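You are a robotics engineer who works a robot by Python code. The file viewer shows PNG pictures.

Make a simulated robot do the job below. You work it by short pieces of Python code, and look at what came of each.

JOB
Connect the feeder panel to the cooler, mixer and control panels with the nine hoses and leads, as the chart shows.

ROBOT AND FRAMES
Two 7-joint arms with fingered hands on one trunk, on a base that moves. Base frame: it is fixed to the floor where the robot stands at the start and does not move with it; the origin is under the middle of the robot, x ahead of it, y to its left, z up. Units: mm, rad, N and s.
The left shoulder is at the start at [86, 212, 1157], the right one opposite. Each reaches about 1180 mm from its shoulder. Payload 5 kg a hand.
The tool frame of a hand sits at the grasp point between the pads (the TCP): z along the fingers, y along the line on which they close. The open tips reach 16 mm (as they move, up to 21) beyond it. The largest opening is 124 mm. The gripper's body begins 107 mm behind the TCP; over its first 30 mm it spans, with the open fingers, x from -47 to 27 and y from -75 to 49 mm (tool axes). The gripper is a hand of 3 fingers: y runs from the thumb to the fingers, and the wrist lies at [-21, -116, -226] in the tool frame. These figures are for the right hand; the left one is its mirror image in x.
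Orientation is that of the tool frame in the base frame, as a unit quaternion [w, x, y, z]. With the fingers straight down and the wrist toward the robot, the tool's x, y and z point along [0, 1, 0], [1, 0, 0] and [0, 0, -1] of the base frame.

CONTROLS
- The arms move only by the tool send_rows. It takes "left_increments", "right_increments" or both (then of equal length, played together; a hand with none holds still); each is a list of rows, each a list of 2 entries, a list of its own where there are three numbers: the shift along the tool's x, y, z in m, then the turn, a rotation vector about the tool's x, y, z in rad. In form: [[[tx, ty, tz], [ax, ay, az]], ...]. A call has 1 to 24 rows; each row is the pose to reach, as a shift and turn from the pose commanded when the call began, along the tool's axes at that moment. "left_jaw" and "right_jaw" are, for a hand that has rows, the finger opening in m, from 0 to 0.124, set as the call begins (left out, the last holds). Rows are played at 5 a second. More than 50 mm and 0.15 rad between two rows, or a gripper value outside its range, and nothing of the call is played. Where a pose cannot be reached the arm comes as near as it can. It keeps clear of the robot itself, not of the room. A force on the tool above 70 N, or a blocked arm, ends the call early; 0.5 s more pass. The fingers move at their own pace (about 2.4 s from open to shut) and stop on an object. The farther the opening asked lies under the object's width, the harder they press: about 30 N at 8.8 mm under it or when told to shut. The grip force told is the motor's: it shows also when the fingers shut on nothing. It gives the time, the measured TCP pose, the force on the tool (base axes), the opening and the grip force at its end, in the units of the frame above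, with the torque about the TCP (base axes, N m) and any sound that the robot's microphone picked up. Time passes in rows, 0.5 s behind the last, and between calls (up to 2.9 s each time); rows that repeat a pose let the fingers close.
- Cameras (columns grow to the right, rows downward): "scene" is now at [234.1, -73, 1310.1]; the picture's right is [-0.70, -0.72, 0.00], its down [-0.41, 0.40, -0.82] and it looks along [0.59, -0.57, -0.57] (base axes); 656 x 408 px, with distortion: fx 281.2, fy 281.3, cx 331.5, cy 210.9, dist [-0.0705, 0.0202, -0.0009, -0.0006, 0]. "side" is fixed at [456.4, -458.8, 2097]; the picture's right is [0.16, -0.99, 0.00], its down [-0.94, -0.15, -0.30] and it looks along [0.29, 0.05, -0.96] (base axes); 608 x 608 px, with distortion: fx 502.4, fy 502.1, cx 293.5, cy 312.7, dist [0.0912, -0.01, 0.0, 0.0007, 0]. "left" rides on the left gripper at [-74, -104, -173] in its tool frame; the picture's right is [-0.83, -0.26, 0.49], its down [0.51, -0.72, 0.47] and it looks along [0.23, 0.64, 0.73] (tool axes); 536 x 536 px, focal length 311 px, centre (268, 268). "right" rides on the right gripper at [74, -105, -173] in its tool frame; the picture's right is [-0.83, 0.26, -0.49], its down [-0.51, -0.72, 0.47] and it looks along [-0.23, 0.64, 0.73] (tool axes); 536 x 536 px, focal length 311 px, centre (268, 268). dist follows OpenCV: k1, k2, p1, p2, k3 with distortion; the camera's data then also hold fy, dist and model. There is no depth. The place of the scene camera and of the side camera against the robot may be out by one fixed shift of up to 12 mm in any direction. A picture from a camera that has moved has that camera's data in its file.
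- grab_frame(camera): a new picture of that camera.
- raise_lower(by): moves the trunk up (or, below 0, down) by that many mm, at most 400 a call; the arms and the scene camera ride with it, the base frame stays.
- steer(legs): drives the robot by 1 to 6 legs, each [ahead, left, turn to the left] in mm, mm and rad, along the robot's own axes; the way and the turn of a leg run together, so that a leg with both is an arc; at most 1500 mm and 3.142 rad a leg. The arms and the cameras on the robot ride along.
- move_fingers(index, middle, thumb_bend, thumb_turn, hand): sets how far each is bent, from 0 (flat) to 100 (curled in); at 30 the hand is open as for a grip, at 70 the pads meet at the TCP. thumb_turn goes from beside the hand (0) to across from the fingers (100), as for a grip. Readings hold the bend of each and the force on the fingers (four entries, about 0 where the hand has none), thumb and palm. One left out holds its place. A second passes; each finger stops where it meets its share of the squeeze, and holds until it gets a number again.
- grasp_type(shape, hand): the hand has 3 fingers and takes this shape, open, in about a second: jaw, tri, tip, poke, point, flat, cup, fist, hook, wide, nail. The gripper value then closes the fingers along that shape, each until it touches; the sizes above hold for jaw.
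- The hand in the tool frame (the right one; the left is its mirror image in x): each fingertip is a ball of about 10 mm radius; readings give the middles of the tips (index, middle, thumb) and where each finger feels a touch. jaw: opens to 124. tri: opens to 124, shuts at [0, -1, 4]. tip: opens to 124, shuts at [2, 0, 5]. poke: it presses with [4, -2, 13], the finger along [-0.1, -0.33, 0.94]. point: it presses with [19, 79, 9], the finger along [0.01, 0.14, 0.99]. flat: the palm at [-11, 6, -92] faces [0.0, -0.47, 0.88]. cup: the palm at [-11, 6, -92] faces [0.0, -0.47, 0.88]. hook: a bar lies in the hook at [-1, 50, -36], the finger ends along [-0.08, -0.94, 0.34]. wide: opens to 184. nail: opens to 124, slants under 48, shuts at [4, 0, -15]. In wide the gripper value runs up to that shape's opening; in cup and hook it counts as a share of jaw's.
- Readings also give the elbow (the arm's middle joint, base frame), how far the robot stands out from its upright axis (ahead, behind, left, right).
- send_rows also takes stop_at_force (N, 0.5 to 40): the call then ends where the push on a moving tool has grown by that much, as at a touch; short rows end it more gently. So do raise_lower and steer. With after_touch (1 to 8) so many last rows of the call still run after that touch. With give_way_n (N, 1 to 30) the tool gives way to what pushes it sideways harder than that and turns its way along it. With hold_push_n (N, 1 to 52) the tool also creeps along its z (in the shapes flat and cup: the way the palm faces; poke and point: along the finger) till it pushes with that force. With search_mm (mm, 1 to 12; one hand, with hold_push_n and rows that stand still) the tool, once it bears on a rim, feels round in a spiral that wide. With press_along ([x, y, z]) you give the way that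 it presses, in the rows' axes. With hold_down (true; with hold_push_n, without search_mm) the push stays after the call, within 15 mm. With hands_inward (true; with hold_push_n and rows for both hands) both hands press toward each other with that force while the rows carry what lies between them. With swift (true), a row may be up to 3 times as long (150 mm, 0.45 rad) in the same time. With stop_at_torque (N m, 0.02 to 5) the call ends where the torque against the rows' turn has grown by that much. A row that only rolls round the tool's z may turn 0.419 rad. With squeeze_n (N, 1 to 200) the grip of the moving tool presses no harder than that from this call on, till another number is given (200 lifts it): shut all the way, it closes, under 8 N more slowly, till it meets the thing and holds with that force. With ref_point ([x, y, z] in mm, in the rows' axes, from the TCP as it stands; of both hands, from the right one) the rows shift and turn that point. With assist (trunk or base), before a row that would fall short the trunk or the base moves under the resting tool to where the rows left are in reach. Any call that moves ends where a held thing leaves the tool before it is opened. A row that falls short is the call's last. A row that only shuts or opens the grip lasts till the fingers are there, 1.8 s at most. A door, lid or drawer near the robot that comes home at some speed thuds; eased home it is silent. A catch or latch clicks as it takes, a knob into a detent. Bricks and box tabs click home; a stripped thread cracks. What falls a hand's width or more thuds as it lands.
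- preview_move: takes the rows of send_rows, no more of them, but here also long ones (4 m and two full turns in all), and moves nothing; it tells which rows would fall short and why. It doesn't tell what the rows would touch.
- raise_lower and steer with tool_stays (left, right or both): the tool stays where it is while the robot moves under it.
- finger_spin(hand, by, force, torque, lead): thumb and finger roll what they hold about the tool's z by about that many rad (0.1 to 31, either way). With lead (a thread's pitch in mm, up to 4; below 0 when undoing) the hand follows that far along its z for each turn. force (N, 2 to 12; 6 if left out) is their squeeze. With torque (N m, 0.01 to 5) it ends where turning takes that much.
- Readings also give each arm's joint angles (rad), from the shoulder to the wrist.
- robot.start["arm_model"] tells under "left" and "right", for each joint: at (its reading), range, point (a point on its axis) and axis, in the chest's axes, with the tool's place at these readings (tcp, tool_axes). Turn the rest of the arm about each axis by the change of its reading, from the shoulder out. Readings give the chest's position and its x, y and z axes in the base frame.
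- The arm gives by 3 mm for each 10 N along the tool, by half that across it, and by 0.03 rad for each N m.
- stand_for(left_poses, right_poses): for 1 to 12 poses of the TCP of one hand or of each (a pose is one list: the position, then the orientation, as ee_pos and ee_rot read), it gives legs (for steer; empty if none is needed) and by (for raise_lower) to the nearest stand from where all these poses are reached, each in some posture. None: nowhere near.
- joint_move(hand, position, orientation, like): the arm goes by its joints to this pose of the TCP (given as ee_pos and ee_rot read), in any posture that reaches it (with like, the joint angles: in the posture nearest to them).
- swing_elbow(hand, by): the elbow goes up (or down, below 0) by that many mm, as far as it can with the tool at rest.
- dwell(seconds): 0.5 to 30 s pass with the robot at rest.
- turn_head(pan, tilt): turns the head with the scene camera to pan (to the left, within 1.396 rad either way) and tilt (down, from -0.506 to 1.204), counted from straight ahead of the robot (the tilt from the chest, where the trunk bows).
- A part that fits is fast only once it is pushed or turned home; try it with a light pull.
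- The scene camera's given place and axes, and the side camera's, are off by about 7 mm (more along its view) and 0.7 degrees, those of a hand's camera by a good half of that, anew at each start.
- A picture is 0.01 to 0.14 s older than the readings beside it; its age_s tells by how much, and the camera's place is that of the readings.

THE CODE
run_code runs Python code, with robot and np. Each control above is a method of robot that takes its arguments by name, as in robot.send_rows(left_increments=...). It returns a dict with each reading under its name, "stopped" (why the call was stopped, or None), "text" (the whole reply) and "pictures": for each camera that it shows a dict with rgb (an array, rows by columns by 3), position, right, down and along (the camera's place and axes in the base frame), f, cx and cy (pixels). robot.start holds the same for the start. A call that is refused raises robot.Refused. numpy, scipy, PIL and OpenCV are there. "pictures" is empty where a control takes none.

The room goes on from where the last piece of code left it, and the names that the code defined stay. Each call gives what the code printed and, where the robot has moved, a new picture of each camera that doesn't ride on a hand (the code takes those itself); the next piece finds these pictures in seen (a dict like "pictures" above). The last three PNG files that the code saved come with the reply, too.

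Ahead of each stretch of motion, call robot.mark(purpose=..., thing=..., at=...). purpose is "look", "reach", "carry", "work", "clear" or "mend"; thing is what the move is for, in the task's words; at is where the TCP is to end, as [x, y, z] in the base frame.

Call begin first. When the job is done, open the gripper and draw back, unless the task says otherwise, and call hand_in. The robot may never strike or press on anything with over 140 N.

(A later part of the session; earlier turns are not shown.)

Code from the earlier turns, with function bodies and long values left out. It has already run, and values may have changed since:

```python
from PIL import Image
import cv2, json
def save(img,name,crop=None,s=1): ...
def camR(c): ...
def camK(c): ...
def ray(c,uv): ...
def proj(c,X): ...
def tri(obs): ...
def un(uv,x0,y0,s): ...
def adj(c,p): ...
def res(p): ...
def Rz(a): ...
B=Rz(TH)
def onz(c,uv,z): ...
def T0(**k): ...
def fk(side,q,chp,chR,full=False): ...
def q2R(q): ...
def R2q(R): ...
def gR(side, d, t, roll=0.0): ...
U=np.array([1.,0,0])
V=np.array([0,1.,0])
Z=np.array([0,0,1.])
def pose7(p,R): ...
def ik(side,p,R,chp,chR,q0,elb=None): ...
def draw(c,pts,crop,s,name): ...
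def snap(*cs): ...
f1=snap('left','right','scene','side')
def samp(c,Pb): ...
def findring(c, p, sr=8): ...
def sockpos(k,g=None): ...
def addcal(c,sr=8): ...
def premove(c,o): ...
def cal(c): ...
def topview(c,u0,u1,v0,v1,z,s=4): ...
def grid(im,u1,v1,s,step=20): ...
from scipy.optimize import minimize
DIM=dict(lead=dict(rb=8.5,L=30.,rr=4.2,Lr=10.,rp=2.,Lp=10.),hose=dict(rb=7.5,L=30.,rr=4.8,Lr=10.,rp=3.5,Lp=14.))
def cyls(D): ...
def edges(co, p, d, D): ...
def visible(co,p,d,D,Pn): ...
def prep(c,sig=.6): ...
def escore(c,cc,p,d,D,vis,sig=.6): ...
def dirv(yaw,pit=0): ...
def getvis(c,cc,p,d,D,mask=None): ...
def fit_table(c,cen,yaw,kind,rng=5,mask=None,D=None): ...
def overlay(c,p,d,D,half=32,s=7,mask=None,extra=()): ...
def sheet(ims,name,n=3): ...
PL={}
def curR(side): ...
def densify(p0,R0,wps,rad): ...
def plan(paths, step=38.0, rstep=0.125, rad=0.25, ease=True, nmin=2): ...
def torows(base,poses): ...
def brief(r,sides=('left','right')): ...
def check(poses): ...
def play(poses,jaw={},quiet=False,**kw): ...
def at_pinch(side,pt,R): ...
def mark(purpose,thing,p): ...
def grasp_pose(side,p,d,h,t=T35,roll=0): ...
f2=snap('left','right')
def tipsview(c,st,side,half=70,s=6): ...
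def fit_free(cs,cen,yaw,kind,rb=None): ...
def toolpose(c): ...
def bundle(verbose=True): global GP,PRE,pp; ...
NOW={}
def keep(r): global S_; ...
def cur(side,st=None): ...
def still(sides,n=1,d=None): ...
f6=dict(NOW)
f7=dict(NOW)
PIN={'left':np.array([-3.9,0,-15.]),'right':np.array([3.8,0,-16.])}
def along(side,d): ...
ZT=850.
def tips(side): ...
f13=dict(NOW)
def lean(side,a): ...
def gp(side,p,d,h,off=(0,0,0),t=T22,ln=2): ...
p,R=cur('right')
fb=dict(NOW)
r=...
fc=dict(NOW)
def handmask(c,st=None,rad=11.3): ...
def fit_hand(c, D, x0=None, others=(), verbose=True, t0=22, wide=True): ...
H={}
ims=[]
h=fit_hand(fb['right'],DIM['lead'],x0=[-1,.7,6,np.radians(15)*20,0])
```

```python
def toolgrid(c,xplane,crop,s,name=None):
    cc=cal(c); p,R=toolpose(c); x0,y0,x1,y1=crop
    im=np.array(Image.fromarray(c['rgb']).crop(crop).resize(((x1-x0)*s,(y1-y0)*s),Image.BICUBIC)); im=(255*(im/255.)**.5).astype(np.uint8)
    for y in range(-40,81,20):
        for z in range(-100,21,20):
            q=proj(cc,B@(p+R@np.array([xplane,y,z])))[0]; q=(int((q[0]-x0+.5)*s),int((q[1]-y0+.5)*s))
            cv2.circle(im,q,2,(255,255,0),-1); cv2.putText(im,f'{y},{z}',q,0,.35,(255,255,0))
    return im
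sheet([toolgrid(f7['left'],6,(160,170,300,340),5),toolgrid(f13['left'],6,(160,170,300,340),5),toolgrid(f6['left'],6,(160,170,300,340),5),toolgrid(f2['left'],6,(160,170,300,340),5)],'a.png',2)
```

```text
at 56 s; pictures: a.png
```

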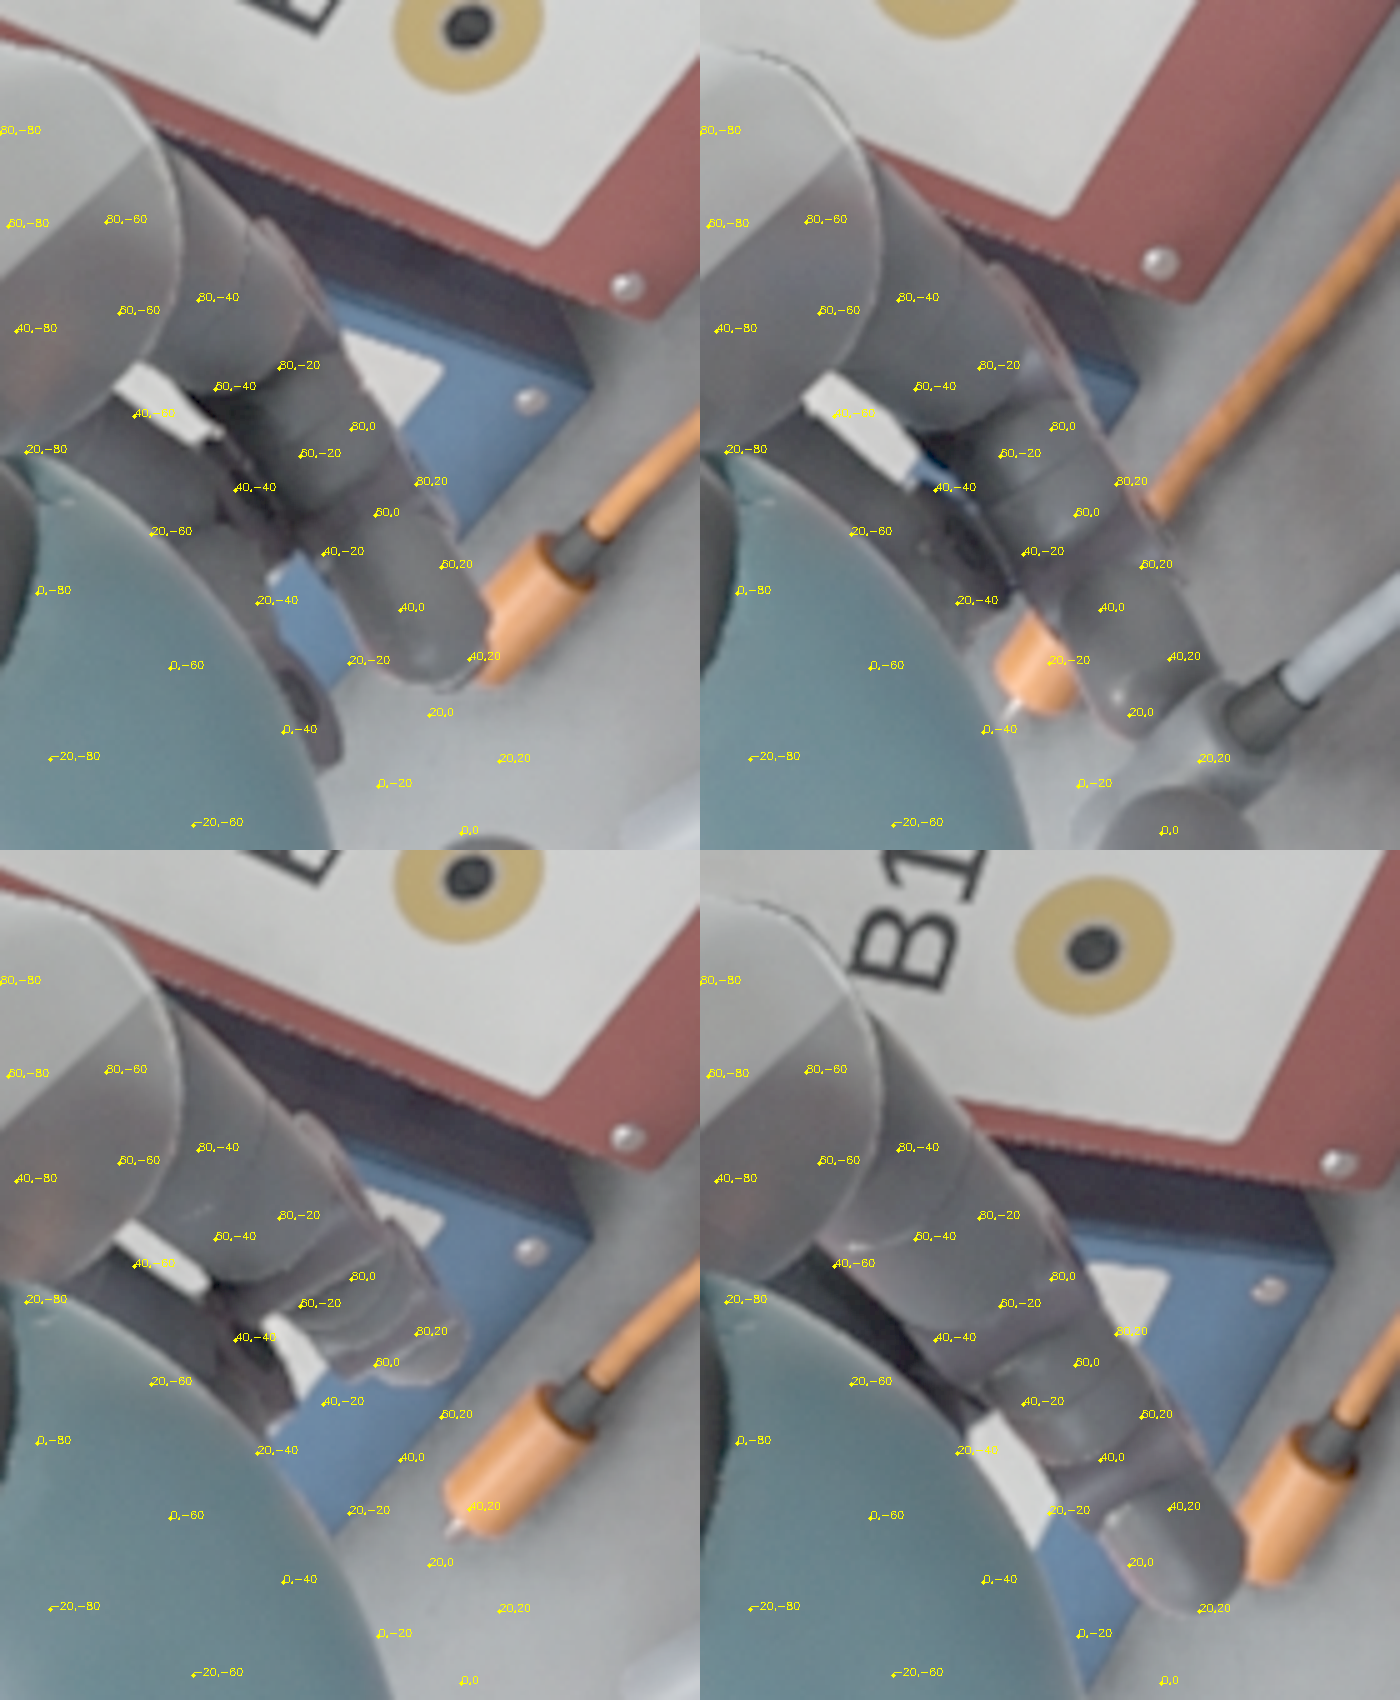

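```python
pl,Rl=cur('left'); pr,Rr_=cur('right')
dR=dirv(np.radians(-100))
Rl2=Rz(np.radians(-8))@Rl
wl=[(pl+[-5,-6,50],Rl),(pl+[-25,-14,65],Rl2),(pl+[-30,-16,45],Rl2)]
Rg=gR('right',dR,np.radians(14),lean('right',2))
wr=[(pr+[-10,0,50],Rr_),at_pinch('right',[785,-648,925],Rg),at_pinch('right',[778,-648,880],Rg)]
mark('mend','grey lead',wr[-1][0]-Z*15)
ps=plan({'left':wl,'right':wr},step=28); print(check(ps))
print([round(float(np.linalg.norm(a[0]+a[1]@PIN['left']-b[0]-b[1]@PIN['right']))) for a,b in zip(ps['left'],ps['right'])])
r=play(ps)
if not r['stopped']:
    p,R=cur('right'); r=play(plan({'right':[(p-Z*15,R)]},step=5),stop_at_force=2.5); tips('right')
sheet([NOW['left']['rgb'],NOW['right']['rgb']],'a.png')
```

```text
every row is in reach
left fingertips at the last pose, as now bent (base frame): [[829.0, -324.0, 928.0], [814.0, -319.0, 988.0], [804.0, -307.0, 931.0]]
right fingertips at the last pose, as now bent (base frame): [[633.0, -803.0, 877.0], [614.0, -800.0, 937.0], [606.0, -794.0, 879.0]]
[533, 530, 527, 525, 525, 525, 526, 526, 526]
t 58.4 stopped None {}
  >> left joints allow a turn about the tool's z of: [3.84, -1.047]
  >> right joints allow a turn about the tool's z of: [1.047, -4.014]
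  left pinch [ 866.73 -130.88  928.61] F [0.29 0.06 0.3 ] gap 7.4 grip 13.9 ff [12.5, 0.0, 0.0, 0.1, 12.1, 0.1] elb [ 492.  215. 1103.] q [ 1.06  0.67 -1.13  1.89  0.34 -1.43  0.64]
  right pinch [ 773.87 -646.96  877.64] F [-0.68  0.77 -0.3 ] gap 8.4 grip 13.6 ff [11.0, 0.1, 0.0, 0.1, 10.8, 0.0] elb [ 347. -905. 1169.] q [ 0.78  1.13 -1.    2.04  0.33 -1.28  1.11]
t 60.1 stopped stopped in row 5 (right hand): the force on the tool changed by as much as was asked; the commanded pose now lies on the row's line, as far along as the tool got {}
  >> right joints allow a turn about the tool's z of: [1.047, -4.014]
  >> stopped in row 5 (right hand): the force on the tool changed by as much as was asked; the commanded pose now lies on the row's line, as far along as the tool got
  right pinch [ 775.8  -647.8   866.17] F [0.  0.  1.4] gap 7.5 grip 17.9 ff [14.6, 0.0, 0.0, 0.0, 14.9, 0.1] elb [ 348. -901. 1162.] q [ 0.76  1.12 -1.    2.02  0.32 -1.26  1.11]
 tips right [array([ 789.73, -649.74,  864.92]), array([ 761.13, -645.62,  866.55])] touch [array([ 782.42, -655.76,  858.29]), None, array([ 767.92, -653.24,  858.48])]
at 60 s; pictures: scene, side, a.png
```

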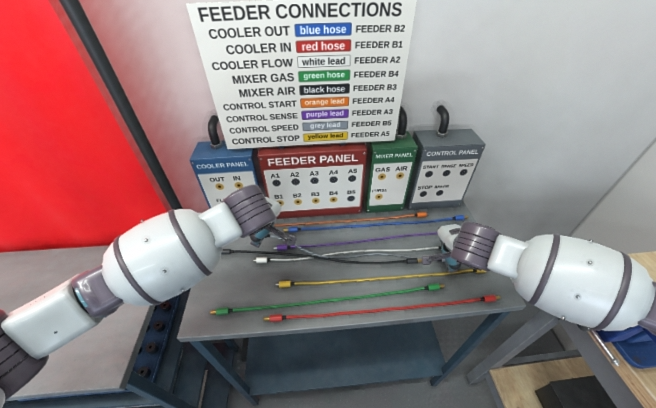

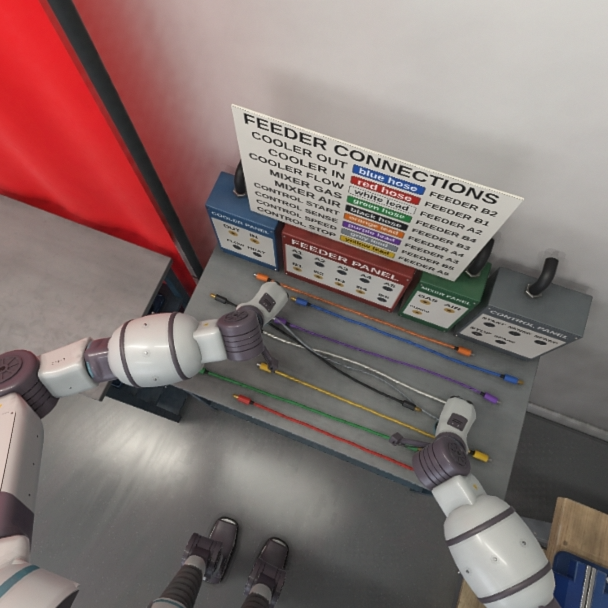

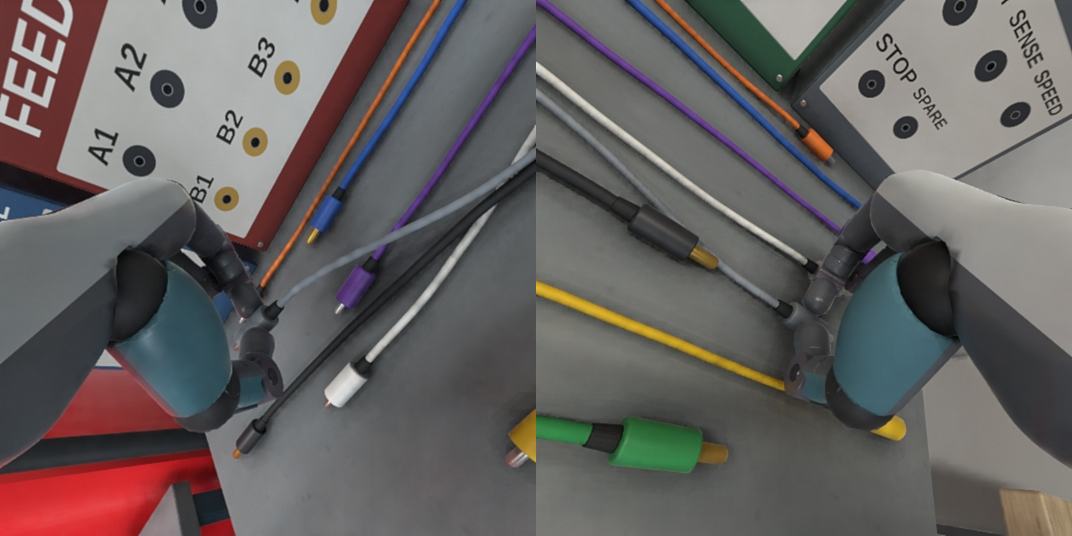

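```python
T40=np.radians(40)
r=keep(robot.send_rows(**still(('right',),1),right_jaw=.022))
p,R=cur('right'); pc=p+R@PIN['right']
r=play(plan({'right':[(p+Z*8,R),at_pinch('right',[pc[0],pc[1],884],gR('right',dR,T40,lean('right',4)))]},step=15))
p,d,sc_=fit_table(NOW['right'],(775,-652),np.radians(-97),'lead',6,mask=handmask(NOW['right'])); PL['gyR']=(p,d); print(p-15*d,d,sc_)
sheet([overlay(NOW['right'],p,d,DIM['lead'],50,7,handmask(NOW['right']))],'a.png'); print(r['right_fingertips'])
```

```text
t 63.2 stopped None {}
  >> right joints allow a turn about the tool's z of: [0.524, -4.363]
  right pinch [ 776.13 -647.36  884.82] F [-0.05  0.71 -0.8 ] gap 23.1 grip 0.0 ff [0.1, 0.0, 0.0, 0.1, 0.1, 0.1] elb [ 401. -855. 1125.] q [ 0.86  0.95 -1.13  1.99  0.04 -1.72  0.92]
[ 774.44 -654.54  857.4 ] [-0.17 -0.98  0.  ] 3.6778125566707143
[[5.4, 20.8, -14.5], [-13.9, -4.0, -57.1], [1.7, -21.6, -16.0]]
at 63 s; pictures: scene, side, a.png
```

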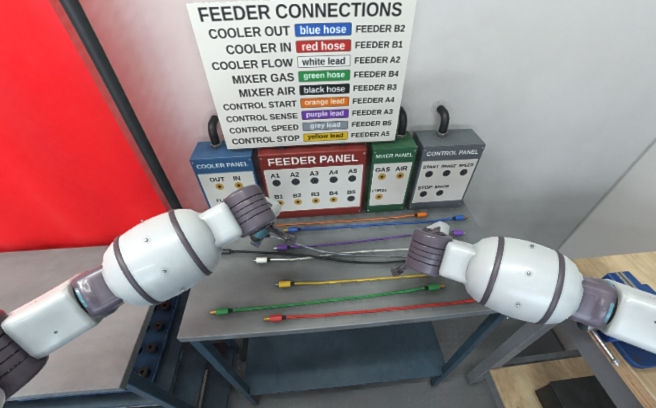

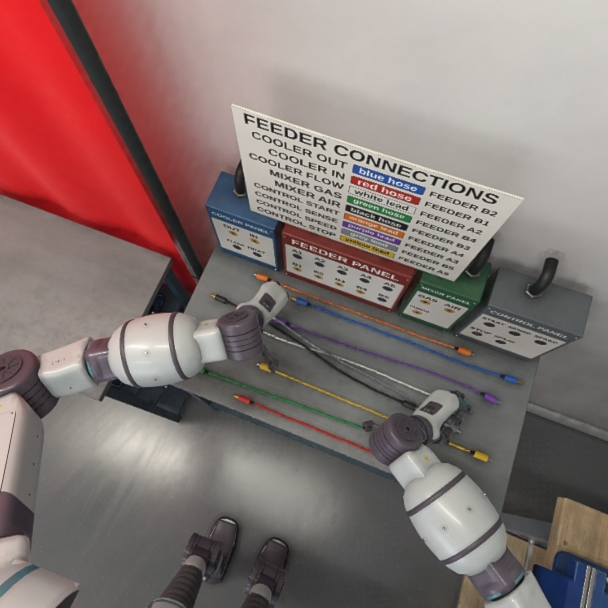

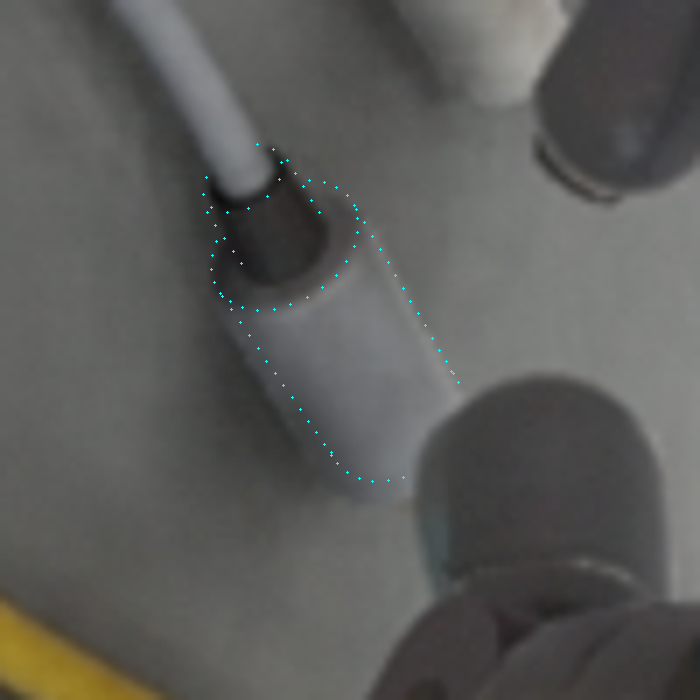

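```python
SG=-19.5
p,d=PL['gyR']; p=p+[-.7,0,0]
g=gp('right',p,d,12.5,t=T40,ln=4); mark('reach','grey lead',g[0])
r=play(plan({'right':[g]},step=7),stop_at_force=4); tips('right')
r=keep(robot.send_rows(**still(('right',),4),hold_push_n=3,press_along=along('right',-Z))); brief(r,['right']); tips('right')
r=keep(robot.send_rows(**still(('right',),3),right_jaw=0,squeeze_n=5,hold_push_n=3,press_along=along('right',-Z))); brief(r,['right']); tips('right')
h=fit_hand(NOW['right'],DIM['lead'],x0=[0,.7,4,T40*20,0]); sheet([h['im']],'a.png')
```

```text
t 64.6 stopped None {}
  >> right joints allow a turn about the tool's z of: [3.316, -4.363]
  right pinch [ 775.39 -649.37  861.55] F [ 0.73 -0.04  0.4 ] gap 23.1 grip 0.0 ff [0.4, 0.0, 0.1, 0.0, 0.1, 0.0] elb [ 399. -854. 1119.] q [ 0.85  0.95 -1.16  1.97  0.02 -1.68  0.94]
 tips right [array([ 796.03, -652.67,  860.83]), array([ 753.79, -647.28,  861.39])] touch [array([ 820.04, -653.42,  871.83]), None, None]
t 65.8 stopped None {}
  >> right joints allow a turn about the tool's z of: [3.316, -4.363]
  right pinch [ 773.94 -649.38  861.43] F [-0.23  0.56  2.7 ] gap 23.5 grip 0.0 ff [0.0, 0.0, 0.0, 0.0, 2.9, 0.1] elb [ 398. -854. 1121.] q [ 0.85  0.95 -1.16  1.96  0.02 -1.67  0.94]
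 tips right [array([ 794.58, -652.65,  860.66]), array([ 751.76, -646.68,  862.37])] touch [None, None, array([ 760.15, -648.71,  849.24])]
t 67.5 stopped None {}
  >> right joints allow a turn about the tool's z of: [3.316, -4.363]
  right pinch [ 774.51 -649.65  861.56] F [0.74 0.37 3.2 ] gap 10.2 grip 4.0 ff [5.7, 0.0, 0.0, 0.1, 4.6, 0.1] elb [ 398. -854. 1121.] q [ 0.85  0.95 -1.16  1.96  0.02 -1.67  0.94]
 tips right [array([ 788.46, -650.34,  861.12]), array([ 756.95, -646.12,  861.06])] touch [array([ 781.83, -651.83,  856.46]), None, array([ 765.49, -648.95,  858.5 ])]
right s at pinch -20.2 y 0.7 below 3.9 slant 38.6 yaw -6.0 tip(tool) [-17.7   -4.7    6.58] score -3.89
at 67 s; pictures: scene, side, a.png
```

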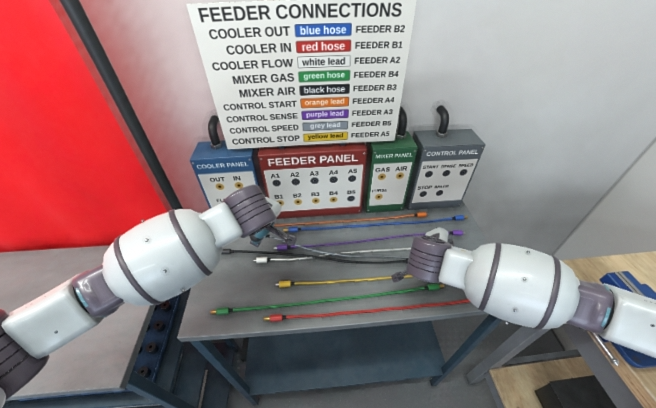

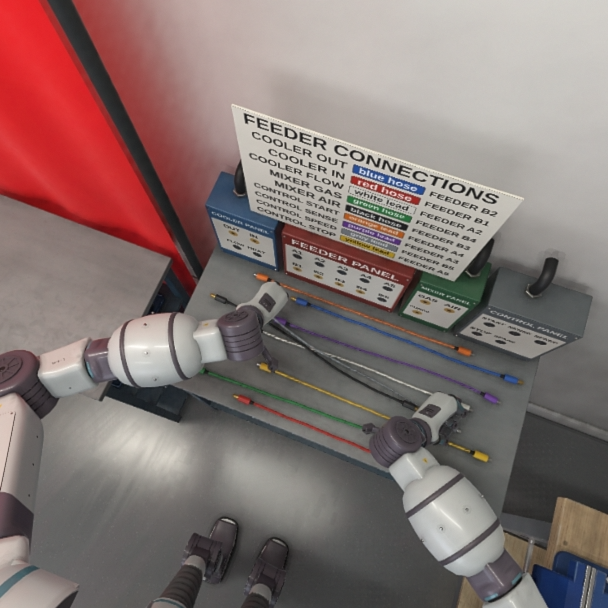

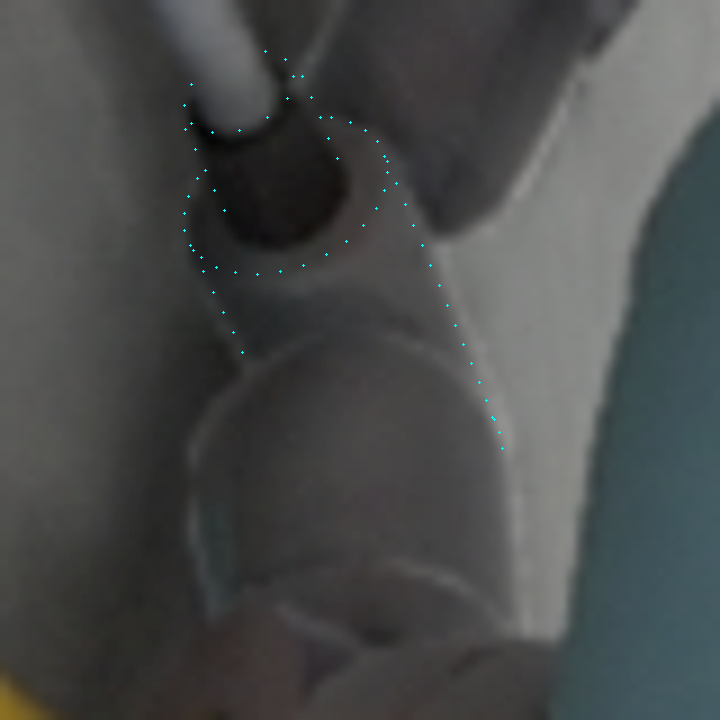

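```python
mark('carry','grey lead',sockpos('SPEED')-18*U)
p,R=cur('right')
r=play({'right':[(p+Z*h+V*h*.1,R) for h in(6,14,22,28)]}); tips('right')
h1=fit_hand(NOW['right'],DIM['lead'],x0=h['x'])
if not r['stopped']:
    r=keep(robot.send_rows(**still(('right',),4),right_jaw=0,squeeze_n=200)); brief(r,['right']); tips('right')
H['right']=fit_hand(NOW['right'],DIM['lead'],x0=h1['x']); H['left']=fit_hand(NOW['left'],DIM['lead'],x0=H['left']['x'])
sheet([h1['im'],H['right']['im'],H['left']['im']],'a.png',2)
```

```text
t 68.8 stopped None {}
  >> right joints allow a turn about the tool's z of: [0.524, -4.363]
  right pinch [ 775.32 -645.96  889.09] F [-1.26 -0.79  0.1 ] gap 10.0 grip 3.5 ff [3.0, 0.1, 0.0, 0.0, 2.8, 0.0] elb [ 397. -859. 1127.] q [ 0.87  0.96 -1.13  2.01  0.05 -1.71  0.91]
 tips right [array([ 789.17, -646.8 ,  886.84]), array([ 757.76, -642.45,  888.59])] touch [array([ 781.29, -646.74,  886.18]), None, array([ 766.5 , -645.41,  887.18])]
right s at pinch -21.4 y 0.8 below 3.7 slant 36.3 yaw -7.2 tip(tool) [-19.11  -5.58   6.92] score -4.60
t 69.7 stopped None {}
  >> right joints allow a turn about the tool's z of: [0.524, -4.363]
  right pinch [ 775.78 -645.9   888.87] F [ 0.3  -0.45 -0.8 ] gap 7.3 grip 12.6 ff [11.6, 0.0, 0.1, 0.0, 11.4, 0.1] elb [ 402. -858. 1128.] q [ 0.87  0.96 -1.13  2.    0.04 -1.71  0.91]
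 tips right [array([ 788.3 , -647.73,  887.16]), array([ 758.61, -644.71,  888.59])] touch [array([ 781.19, -650.78,  886.82]), None, array([ 765.8 , -649.94,  886.44])]
right s at pinch -20.5 y 0.9 below 4.5 slant 35.0 yaw -5.0 tip(tool) [-20.14  -4.2    7.3 ] score -4.55
left s at pinch -19.2 y 1.1 below 4.5 slant 15.2 yaw 1.0 tip(tool) [24.45 -0.49 -2.37] score -4.57
at 70 s; pictures: scene, side, a.png
```

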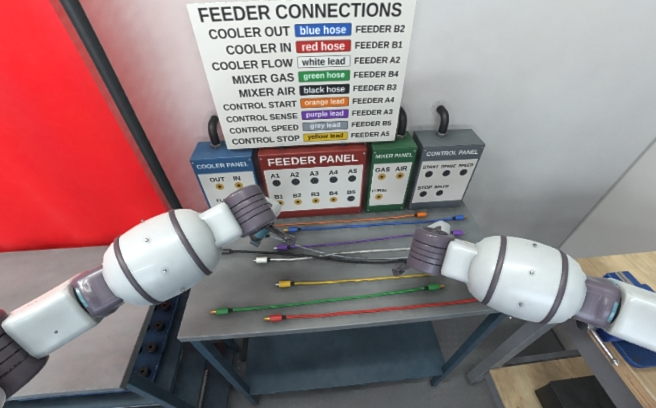

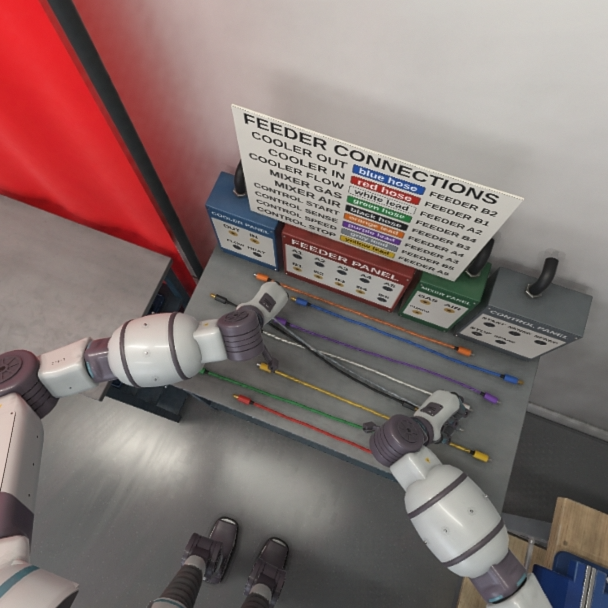

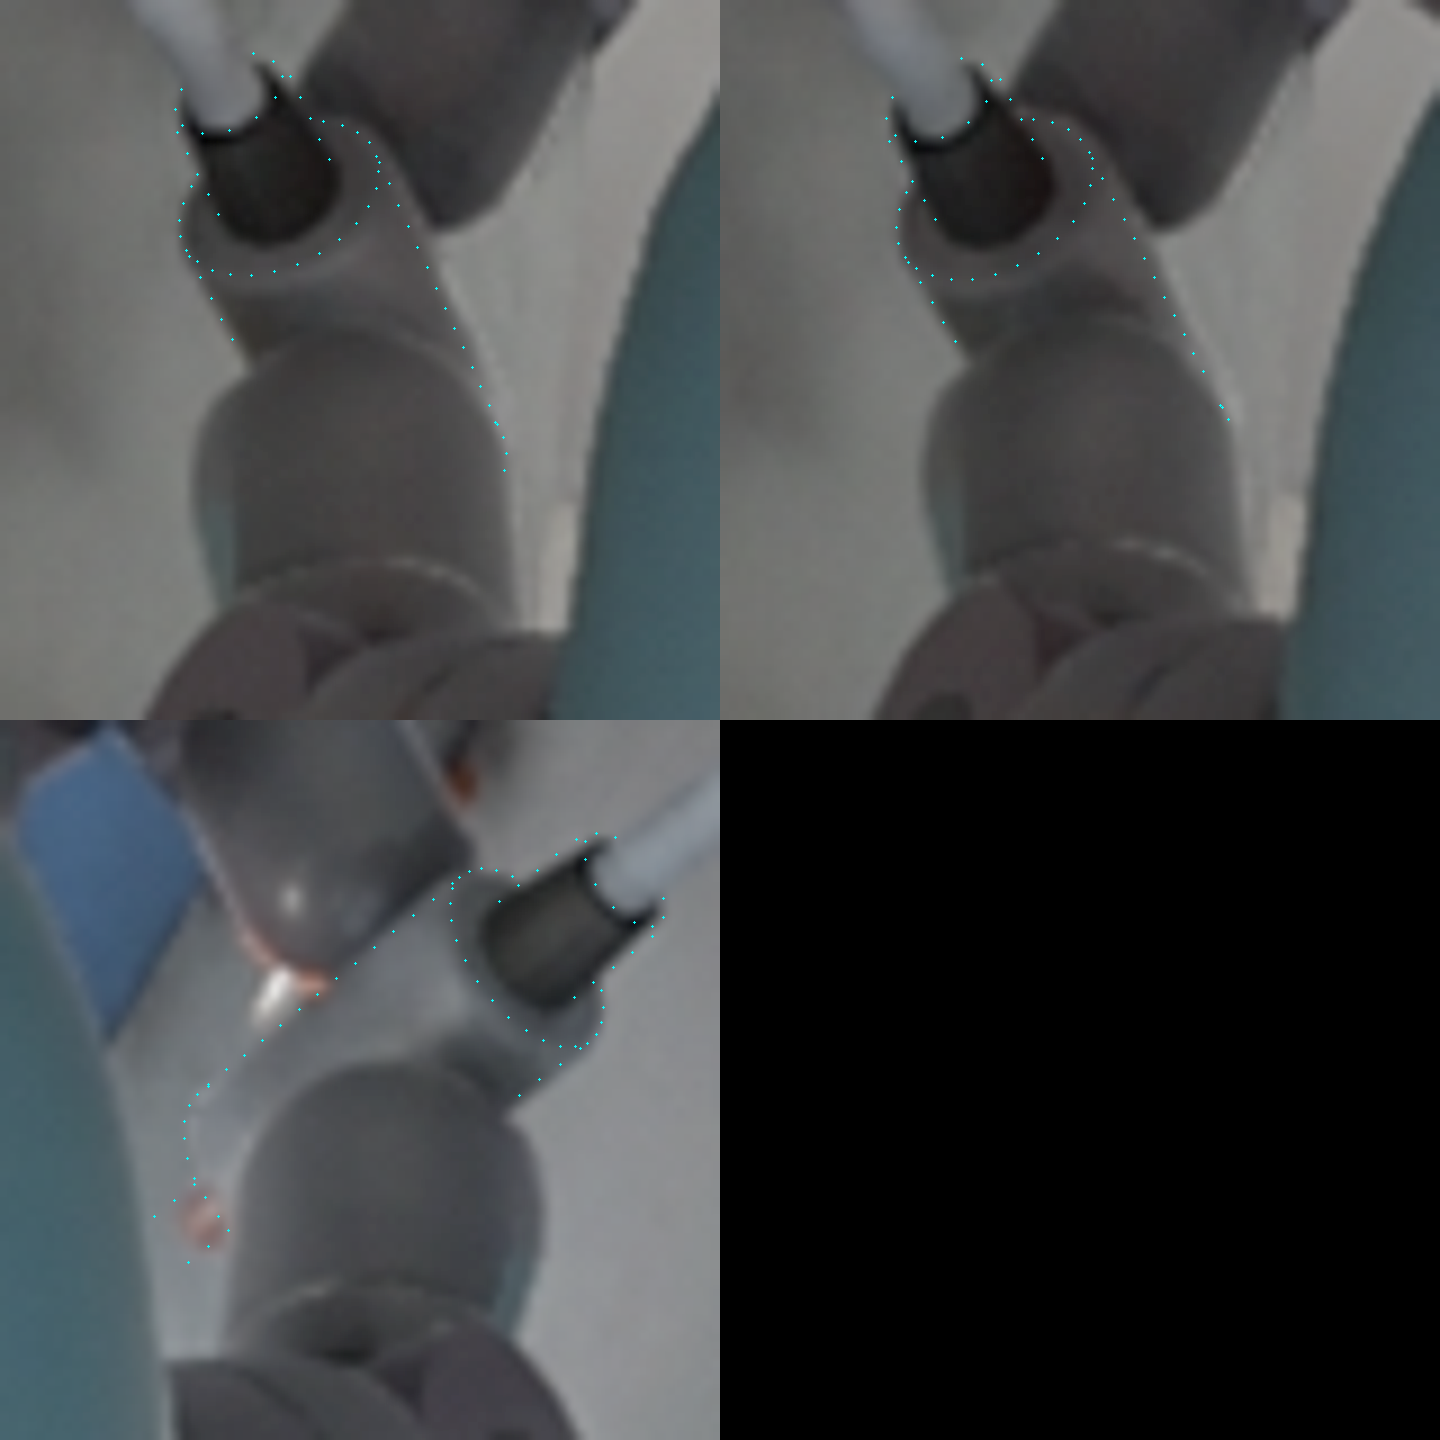

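```python
for k in DIM: DIM[k].update(rr1=DIM[k]['rr']-.5,rc=2.6 if k=='lead' else 3.4); DIM[k]['rr']+=.3
def cyls(D): return [(-D['L'],0,D['rb']),(-D['L']-D['Lr'],-D['L'],min(D['rr'],D['rr1'])),(0,D['Lp']-1,D['rp'])]
def edges(co,p,d,D):
    w=co-p; a=w@d; wp=w-a*d; dist=np.linalg.norm(wp); e1=wp/dist; e2=np.cross(d,e1)
    Pn=[];Tn=[];part=[]; L=D['L']; Lr=D['Lr']
    for i,(s0,s1,r0,r1,n) in enumerate([(-L+1,-1,D['rb'],D['rb'],14),(-L-Lr+.5,-L-.5,D['rr1'],D['rr'],5),(1,D['Lp']-D['rp'],D['rp'],D['rp'],5)]):
        ph=np.arccos(min(r0/dist,1)); ss=np.linspace(s0,s1,n); rr_=np.linspace(r0,r1,n)
        for sg in(1,-1):
            Pn.append(p+ss[:,None]*d+rr_[:,None]*(np.cos(ph)*e1+sg*np.sin(ph)*e2)); Tn.append(np.tile(d,(n,1))); part+=[i]*n
    for i,(s_,r,m) in enumerate([(-L,D['rb'],28),(0,D['rb'],28),(-L-.1,D['rr'],20),(-L-Lr,D['rr1'],14),(-L-Lr-.1,D['rc'],12)]):
        an=(np.arange(m)+.5)*2*np.pi/m
        Pn.append(p+s_*d+r*(np.cos(an)[:,None]*e1+np.sin(an)[:,None]*e2)); Tn.append(-np.sin(an)[:,None]*e1+np.cos(an)[:,None]*e2); part+=[3+i]*m
    # round end of the pin
    ct=p+(D['Lp']-D['rp'])*d; w=co-ct; w/=np.linalg.norm(w); f1_=d-(d@w)*w; f1_/=np.linalg.norm(f1_); an=np.linspace(-1.2,1.2,7)
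    Pn.append(ct+D['rp']*(np.cos(an)[:,None]*f1_+np.sin(an)[:,None]*e2)); Tn.append(-np.sin(an)[:,None]*f1_+np.cos(an)[:,None]*e2); part+=[8]*7
    return np.concatenate(Pn),np.concatenate(Tn),np.array(part)
def visible(co,p,d,D,Pn):
    dv=co-Pn; dv/=np.linalg.norm(dv,axis=1)[:,None]
    Q=Pn[:,None]+np.arange(.5,50,.6)[None,:,None]*dv[:,None]-p
    s_=Q@d; rad=np.linalg.norm(Q-s_[...,None]*d,axis=-1); hid=np.zeros(len(Pn),bool)
    for s0,s1,r in cyls(D)+[(-60,-D['L']-D['Lr'],D['rc'])]: hid|=((s_>s0+.05)&(s_<s1-.05)&(rad<r-.15)).any(1)
    return ~hid
keys=['rb','L','rr','rr1','Lr','rc','rp','Lp']
def fit_dims(items,kind,rounds=2):
    D=dict(DIM[kind]); xs=[]
    for c,k in items:
        p,d=PL[k]; xs.append(np.r_[(p-15*d)[:2],np.arctan2(d[1],d[0])*20,0])
    def pd(x,D): d=dirv(x[2]/20,x[3]/20); return np.array([x[0],x[1],ZT+8])+d*15,d
    ccs=[cal(c) for c,k in items]
    for it in range(rounds):
        for i,(c,k) in enumerate(items):
            for sig in((1.3,.6) if it==0 else (.6,)):
                v=getvis(c,ccs[i],*pd(xs[i],D),D); x=xs[i]
                xs[i]=minimize(lambda x:-escore(c,ccs[i],*pd(x,D),D,v,sig)+(x[3]/.5)**2,x,method='Nelder-Mead',options=dict(initial_simplex=np.vstack([x,x+np.eye(4)*.7]),xatol=.03,fatol=.03)).x
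        vs=[getvis(c,ccs[i],*pd(xs[i],D),D) for i,(c,k) in enumerate(items)]
        for kk in keys:
            g=D[kk]+np.arange(-1.2,1.21,.1)*(1.5 if kk[0]=='L' else .6)
            D[kk]=round(float(max(g,key=lambda v:sum(escore(c,ccs[i],*pd(xs[i],D),dict(D,**{kk:v}),vs[i]) for i,(c,k) in enumerate(items)))),2)
        print(D)
    return D,[overlay(c,*pd(xs[i],D),D,40,6) for i,(c,k) in enumerate(items)]
D1,i1=fit_dims([(f1['left'],'puL'),(f2['left'],'puL'),(f6['left'],'gyL'),(f6['left'],'whL'),(f2['left'],'whL'),(f2['right'],'whR')],'lead')
D2,i2=fit_dims([(f1['left'],'blL'),(f2['left'],'blL'),(f1['right'],'bkR')],'hose')
sheet(i1+i2,'a.png',3)
```

```text
{'rb': 7.76, 'L': 30.0, 'rr': 4.6, 'Lr': 10.15, 'rp': 1.48, 'Lp': 10.2, 'rr1': 3.08, 'rc': 2.72}
{'rb': 7.82, 'L': 30.0, 'rr': 4.54, 'Lr': 10.0, 'rp': 1.18, 'Lp': 9.3, 'rr1': 2.66, 'rc': 2.66}
{'rb': 7.34, 'L': 30.0, 'rr': 4.44, 'Lr': 10.0, 'rp': 3.36, 'Lp': 14.2, 'rr1': 3.76, 'rc': 3.46}
{'rb': 7.28, 'L': 30.0, 'rr': 4.56, 'Lr': 10.0, 'rp': 3.3, 'Lp': 14.5, 'rr1': 3.7, 'rc': 3.52}
at 70 s; pictures: a.png
```

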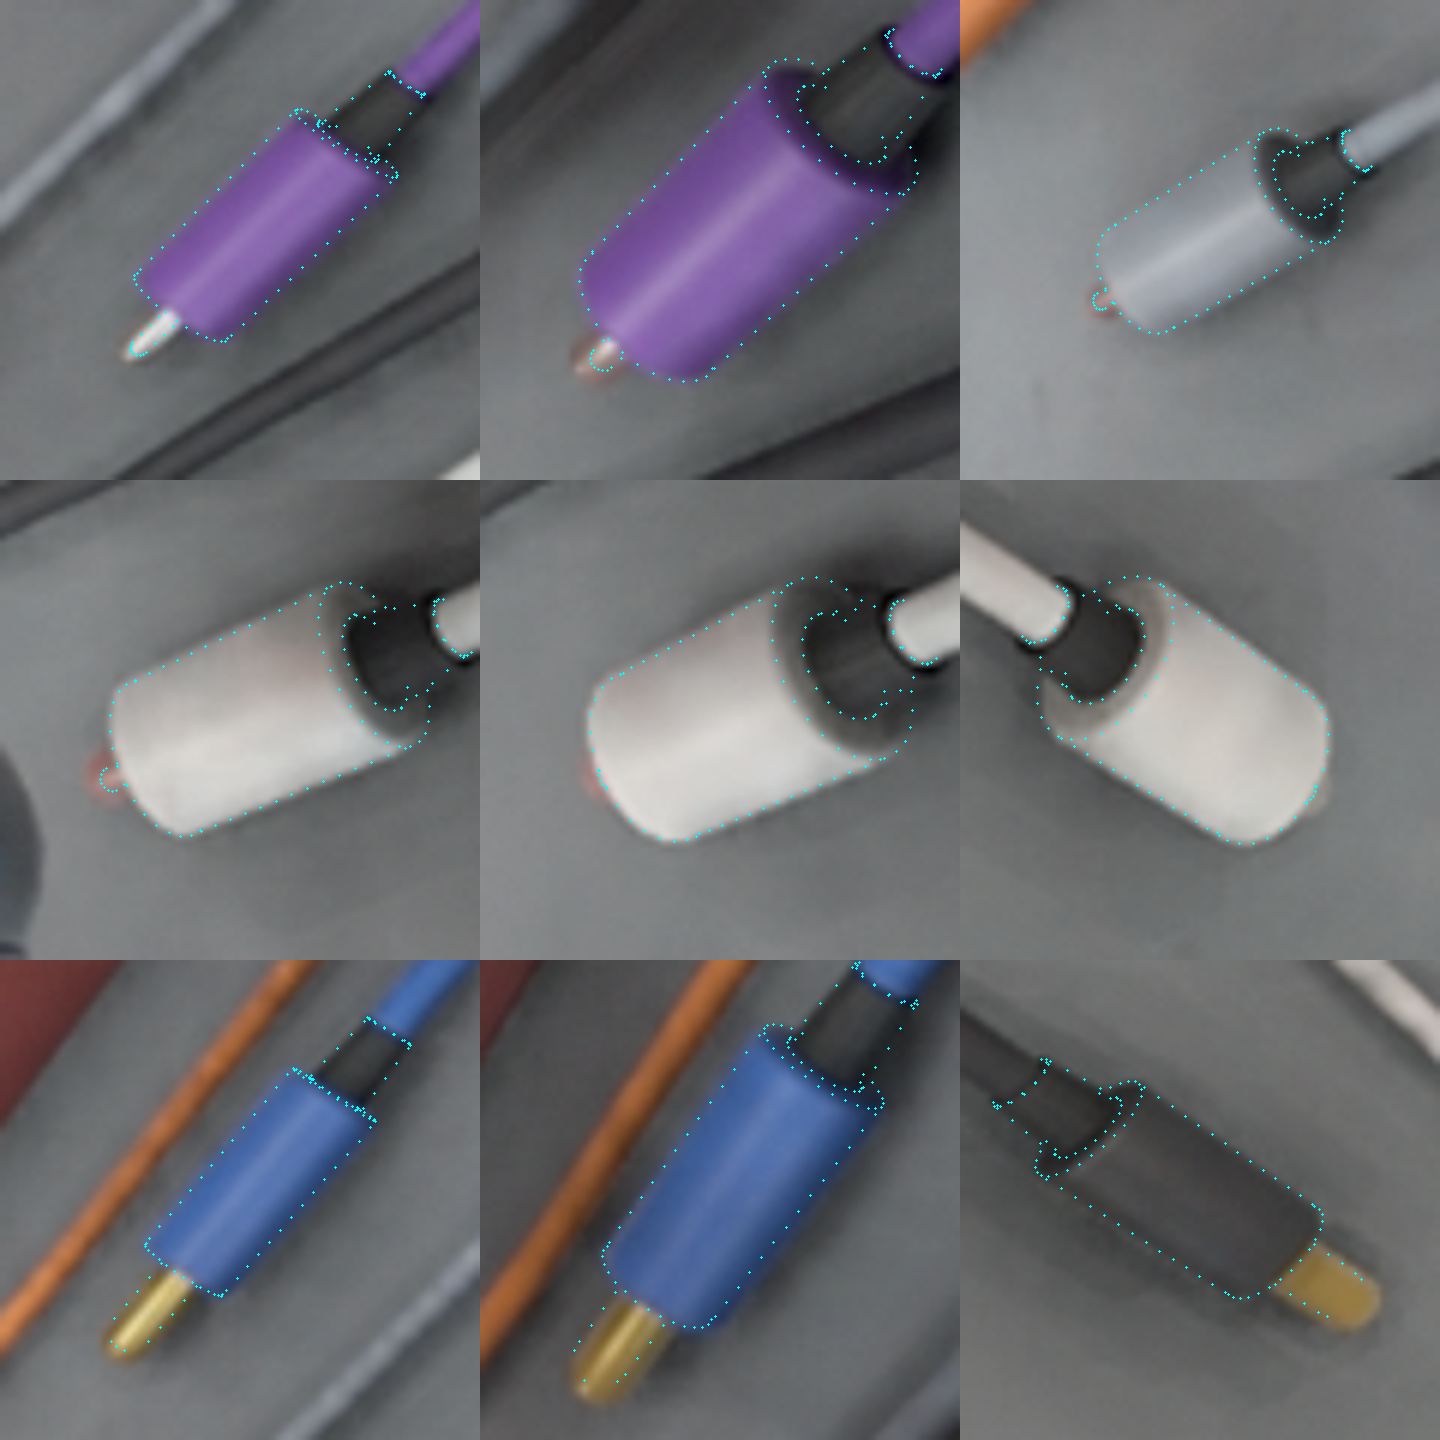

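```python
DIM['lead'].update(rb=7.6,rr=4.55,rr1=3.6,rc=2.6,rp=2.4,Lp=11.5); DIM['hose'].update(rb=7.4,rr=4.55,rr1=3.9,rc=3.4,rp=3.35,Lp=15.5)
dL=dirv(np.radians(78))
Rg=gR('left',dL,np.radians(20),lean('left',2))
w=[at_pinch('left',[898,-128,895],Rg),at_pinch('left',[900,-127,872],Rg)]
mark('mend','grey lead',w[-1][0]-Z*9)
r=play(plan({'left':w},step=18),quiet=True)
p,R=cur('left'); r=play(plan({'left':[(p-Z*10,R)]},step=5),stop_at_force=2.5); tips('left')
r=keep(robot.send_rows(**still(('left',),1),left_jaw=.022))
p,R=cur('left'); pc=p+R@PIN['left']
r=play(plan({'left':[(p+Z*6,R),at_pinch('left',[pc[0],pc[1],878],gR('left',dL,T40,lean('left',4)))]},step=15))
p,d,sc_=fit_table(NOW['left'],(pc+4*dL)[:2],np.radians(78),'lead',5,mask=handmask(NOW['left'])); PL['gyL']=(p,d); print(p-15*d,d,sc_)
sheet([overlay(NOW['left'],p,d,DIM['lead'],50,7,handmask(NOW['left']))],'a.png'); print(r['left_fingertips'])
```

```text
t 72.5 stopped None {}
  >> left joints allow a turn about the tool's z of: [3.665, -2.443]
  left pinch [ 899.01 -127.36  863.15] F [ 0.41 -0.01 -0.7 ] gap 5.9 grip 13.8 ff [12.6, 0.0, 0.1, 0.0, 12.3, 0.1] elb [ 486.  193. 1077.] q [ 0.99  0.62 -1.12  1.74  0.24 -1.3   0.72]
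 tips left [array([ 910.46, -131.01,  861.94]), array([ 883.23, -123.94,  863.77])] touch [array([ 904.38, -125.21,  858.24]), None, array([ 889.95, -122.86,  858.12])]
t 75.5 stopped None {}
  >> left joints allow a turn about the tool's z of: [3.84, -2.443]
  left pinch [ 900.02 -128.2   879.41] F [-0.06  0.29  0.9 ] gap 23.0 grip 0.0 ff [0.0, 0.0, 0.0, 0.1, 0.1, 0.0] elb [ 519.  158. 1076.] q [ 1.05  0.55 -1.26  1.72 -0.01 -1.54  0.67]
[ 900.41 -124.09  857.6 ] [0.15 0.99 0.  ] 3.901583253946409
[[-5.2, 20.5, -15.2], [12.4, -5.0, -56.9], [-3.5, -21.9, -16.5]]
at 76 s; pictures: scene, side, a.png
```

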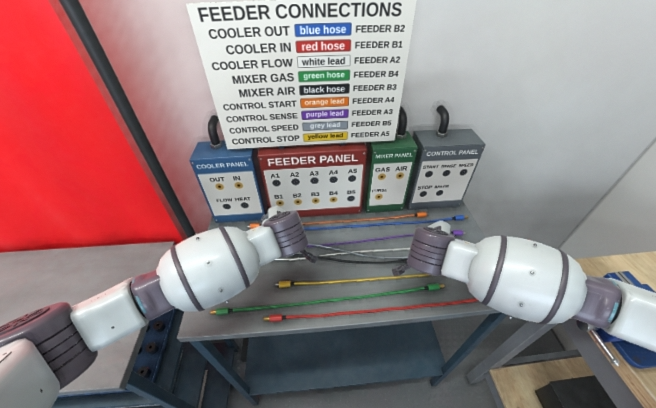

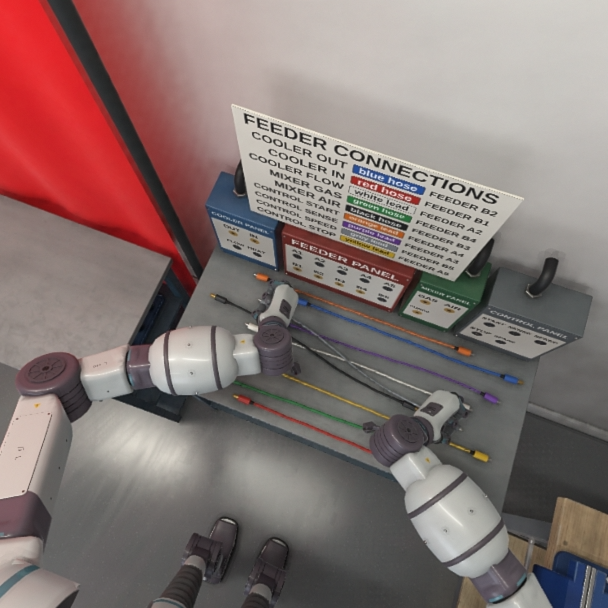

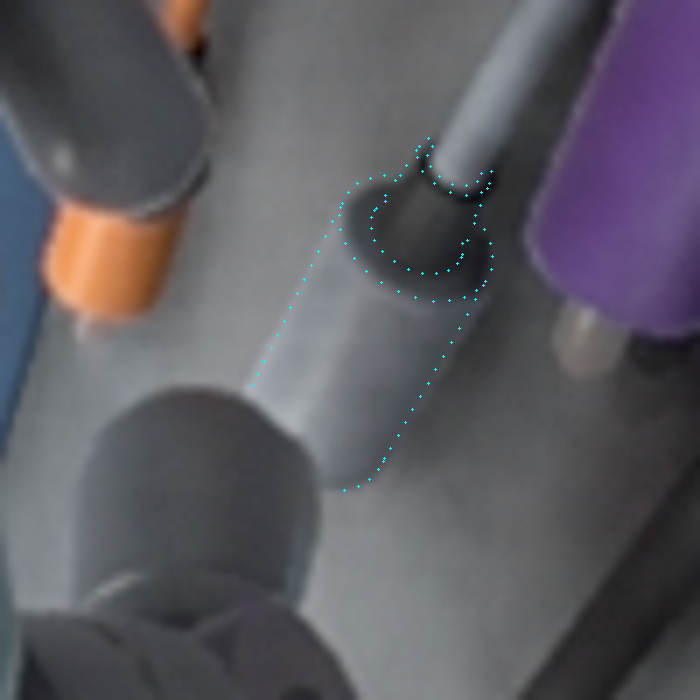

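```python
def pinch(sides,n=4):
    kw=dict(press_along=along(sides[0],-Z)) if len(sides)==1 else {}
    r=keep(robot.send_rows(**still(sides,n),hold_push_n=3,**kw)); brief(r,sides)
    for s_ in sides: tips(s_)
    r=keep(robot.send_rows(**still(sides,2),**{s_+'_jaw':0 for s_ in sides},squeeze_n=5,hold_push_n=3,**kw)); brief(r,sides)
    for s_ in sides: tips(s_)
g=gp('left',*PL['gyL'],12,t=T40,ln=4); mark('reach','grey lead',g[0])
r=play(plan({'left':[g]},step=7),stop_at_force=4,quiet=True)
pinch(('left',))
h=fit_hand(NOW['left'],DIM['lead'],x0=[0,.7,4,T40*20,0]); H['left']=h; sheet([h['im']],'a.png')
```

```text
t 77.9 stopped None {}
  >> left joints allow a turn about the tool's z of: [3.84, -2.443]
  left pinch [ 898.5  -127.33  862.62] F [0.59 0.13 3.4 ] gap 22.7 grip 0.0 ff [0.0, 0.0, 0.0, 0.1, 2.4, 0.0] elb [ 518.  145. 1068.] q [ 1.04  0.52 -1.28  1.67 -0.03 -1.57  0.72]
 tips left [array([ 918.62, -131.39,  863.34]), array([ 876.3 , -123.26,  864.13])] touch [None, None, array([ 883.96, -124.3 ,  850.85])]
t 79.2 stopped None {}
  >> left joints allow a turn about the tool's z of: [3.84, -2.443]
  left pinch [ 898.65 -127.46  862.63] F [0.37 1.11 2.2 ] gap 10.5 grip 4.9 ff [6.6, 0.0, 0.1, 0.1, 4.0, 0.1] elb [ 518.  145. 1068.] q [ 1.04  0.52 -1.28  1.67 -0.04 -1.57  0.73]
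 tips left [array([ 911.7 , -130.37,  862.6 ]), array([ 881.72, -124.79,  863.94])] touch [array([ 905.9 , -129.14,  858.45]), None, array([ 890.1 , -126.41,  862.38])]
left s at pinch -22.6 y 1.2 below 5.4 slant 34.8 yaw -8.7 tip(tool) [20.88 -5.88  7.84] score -4.10
at 79 s; pictures: scene, side, a.png
```

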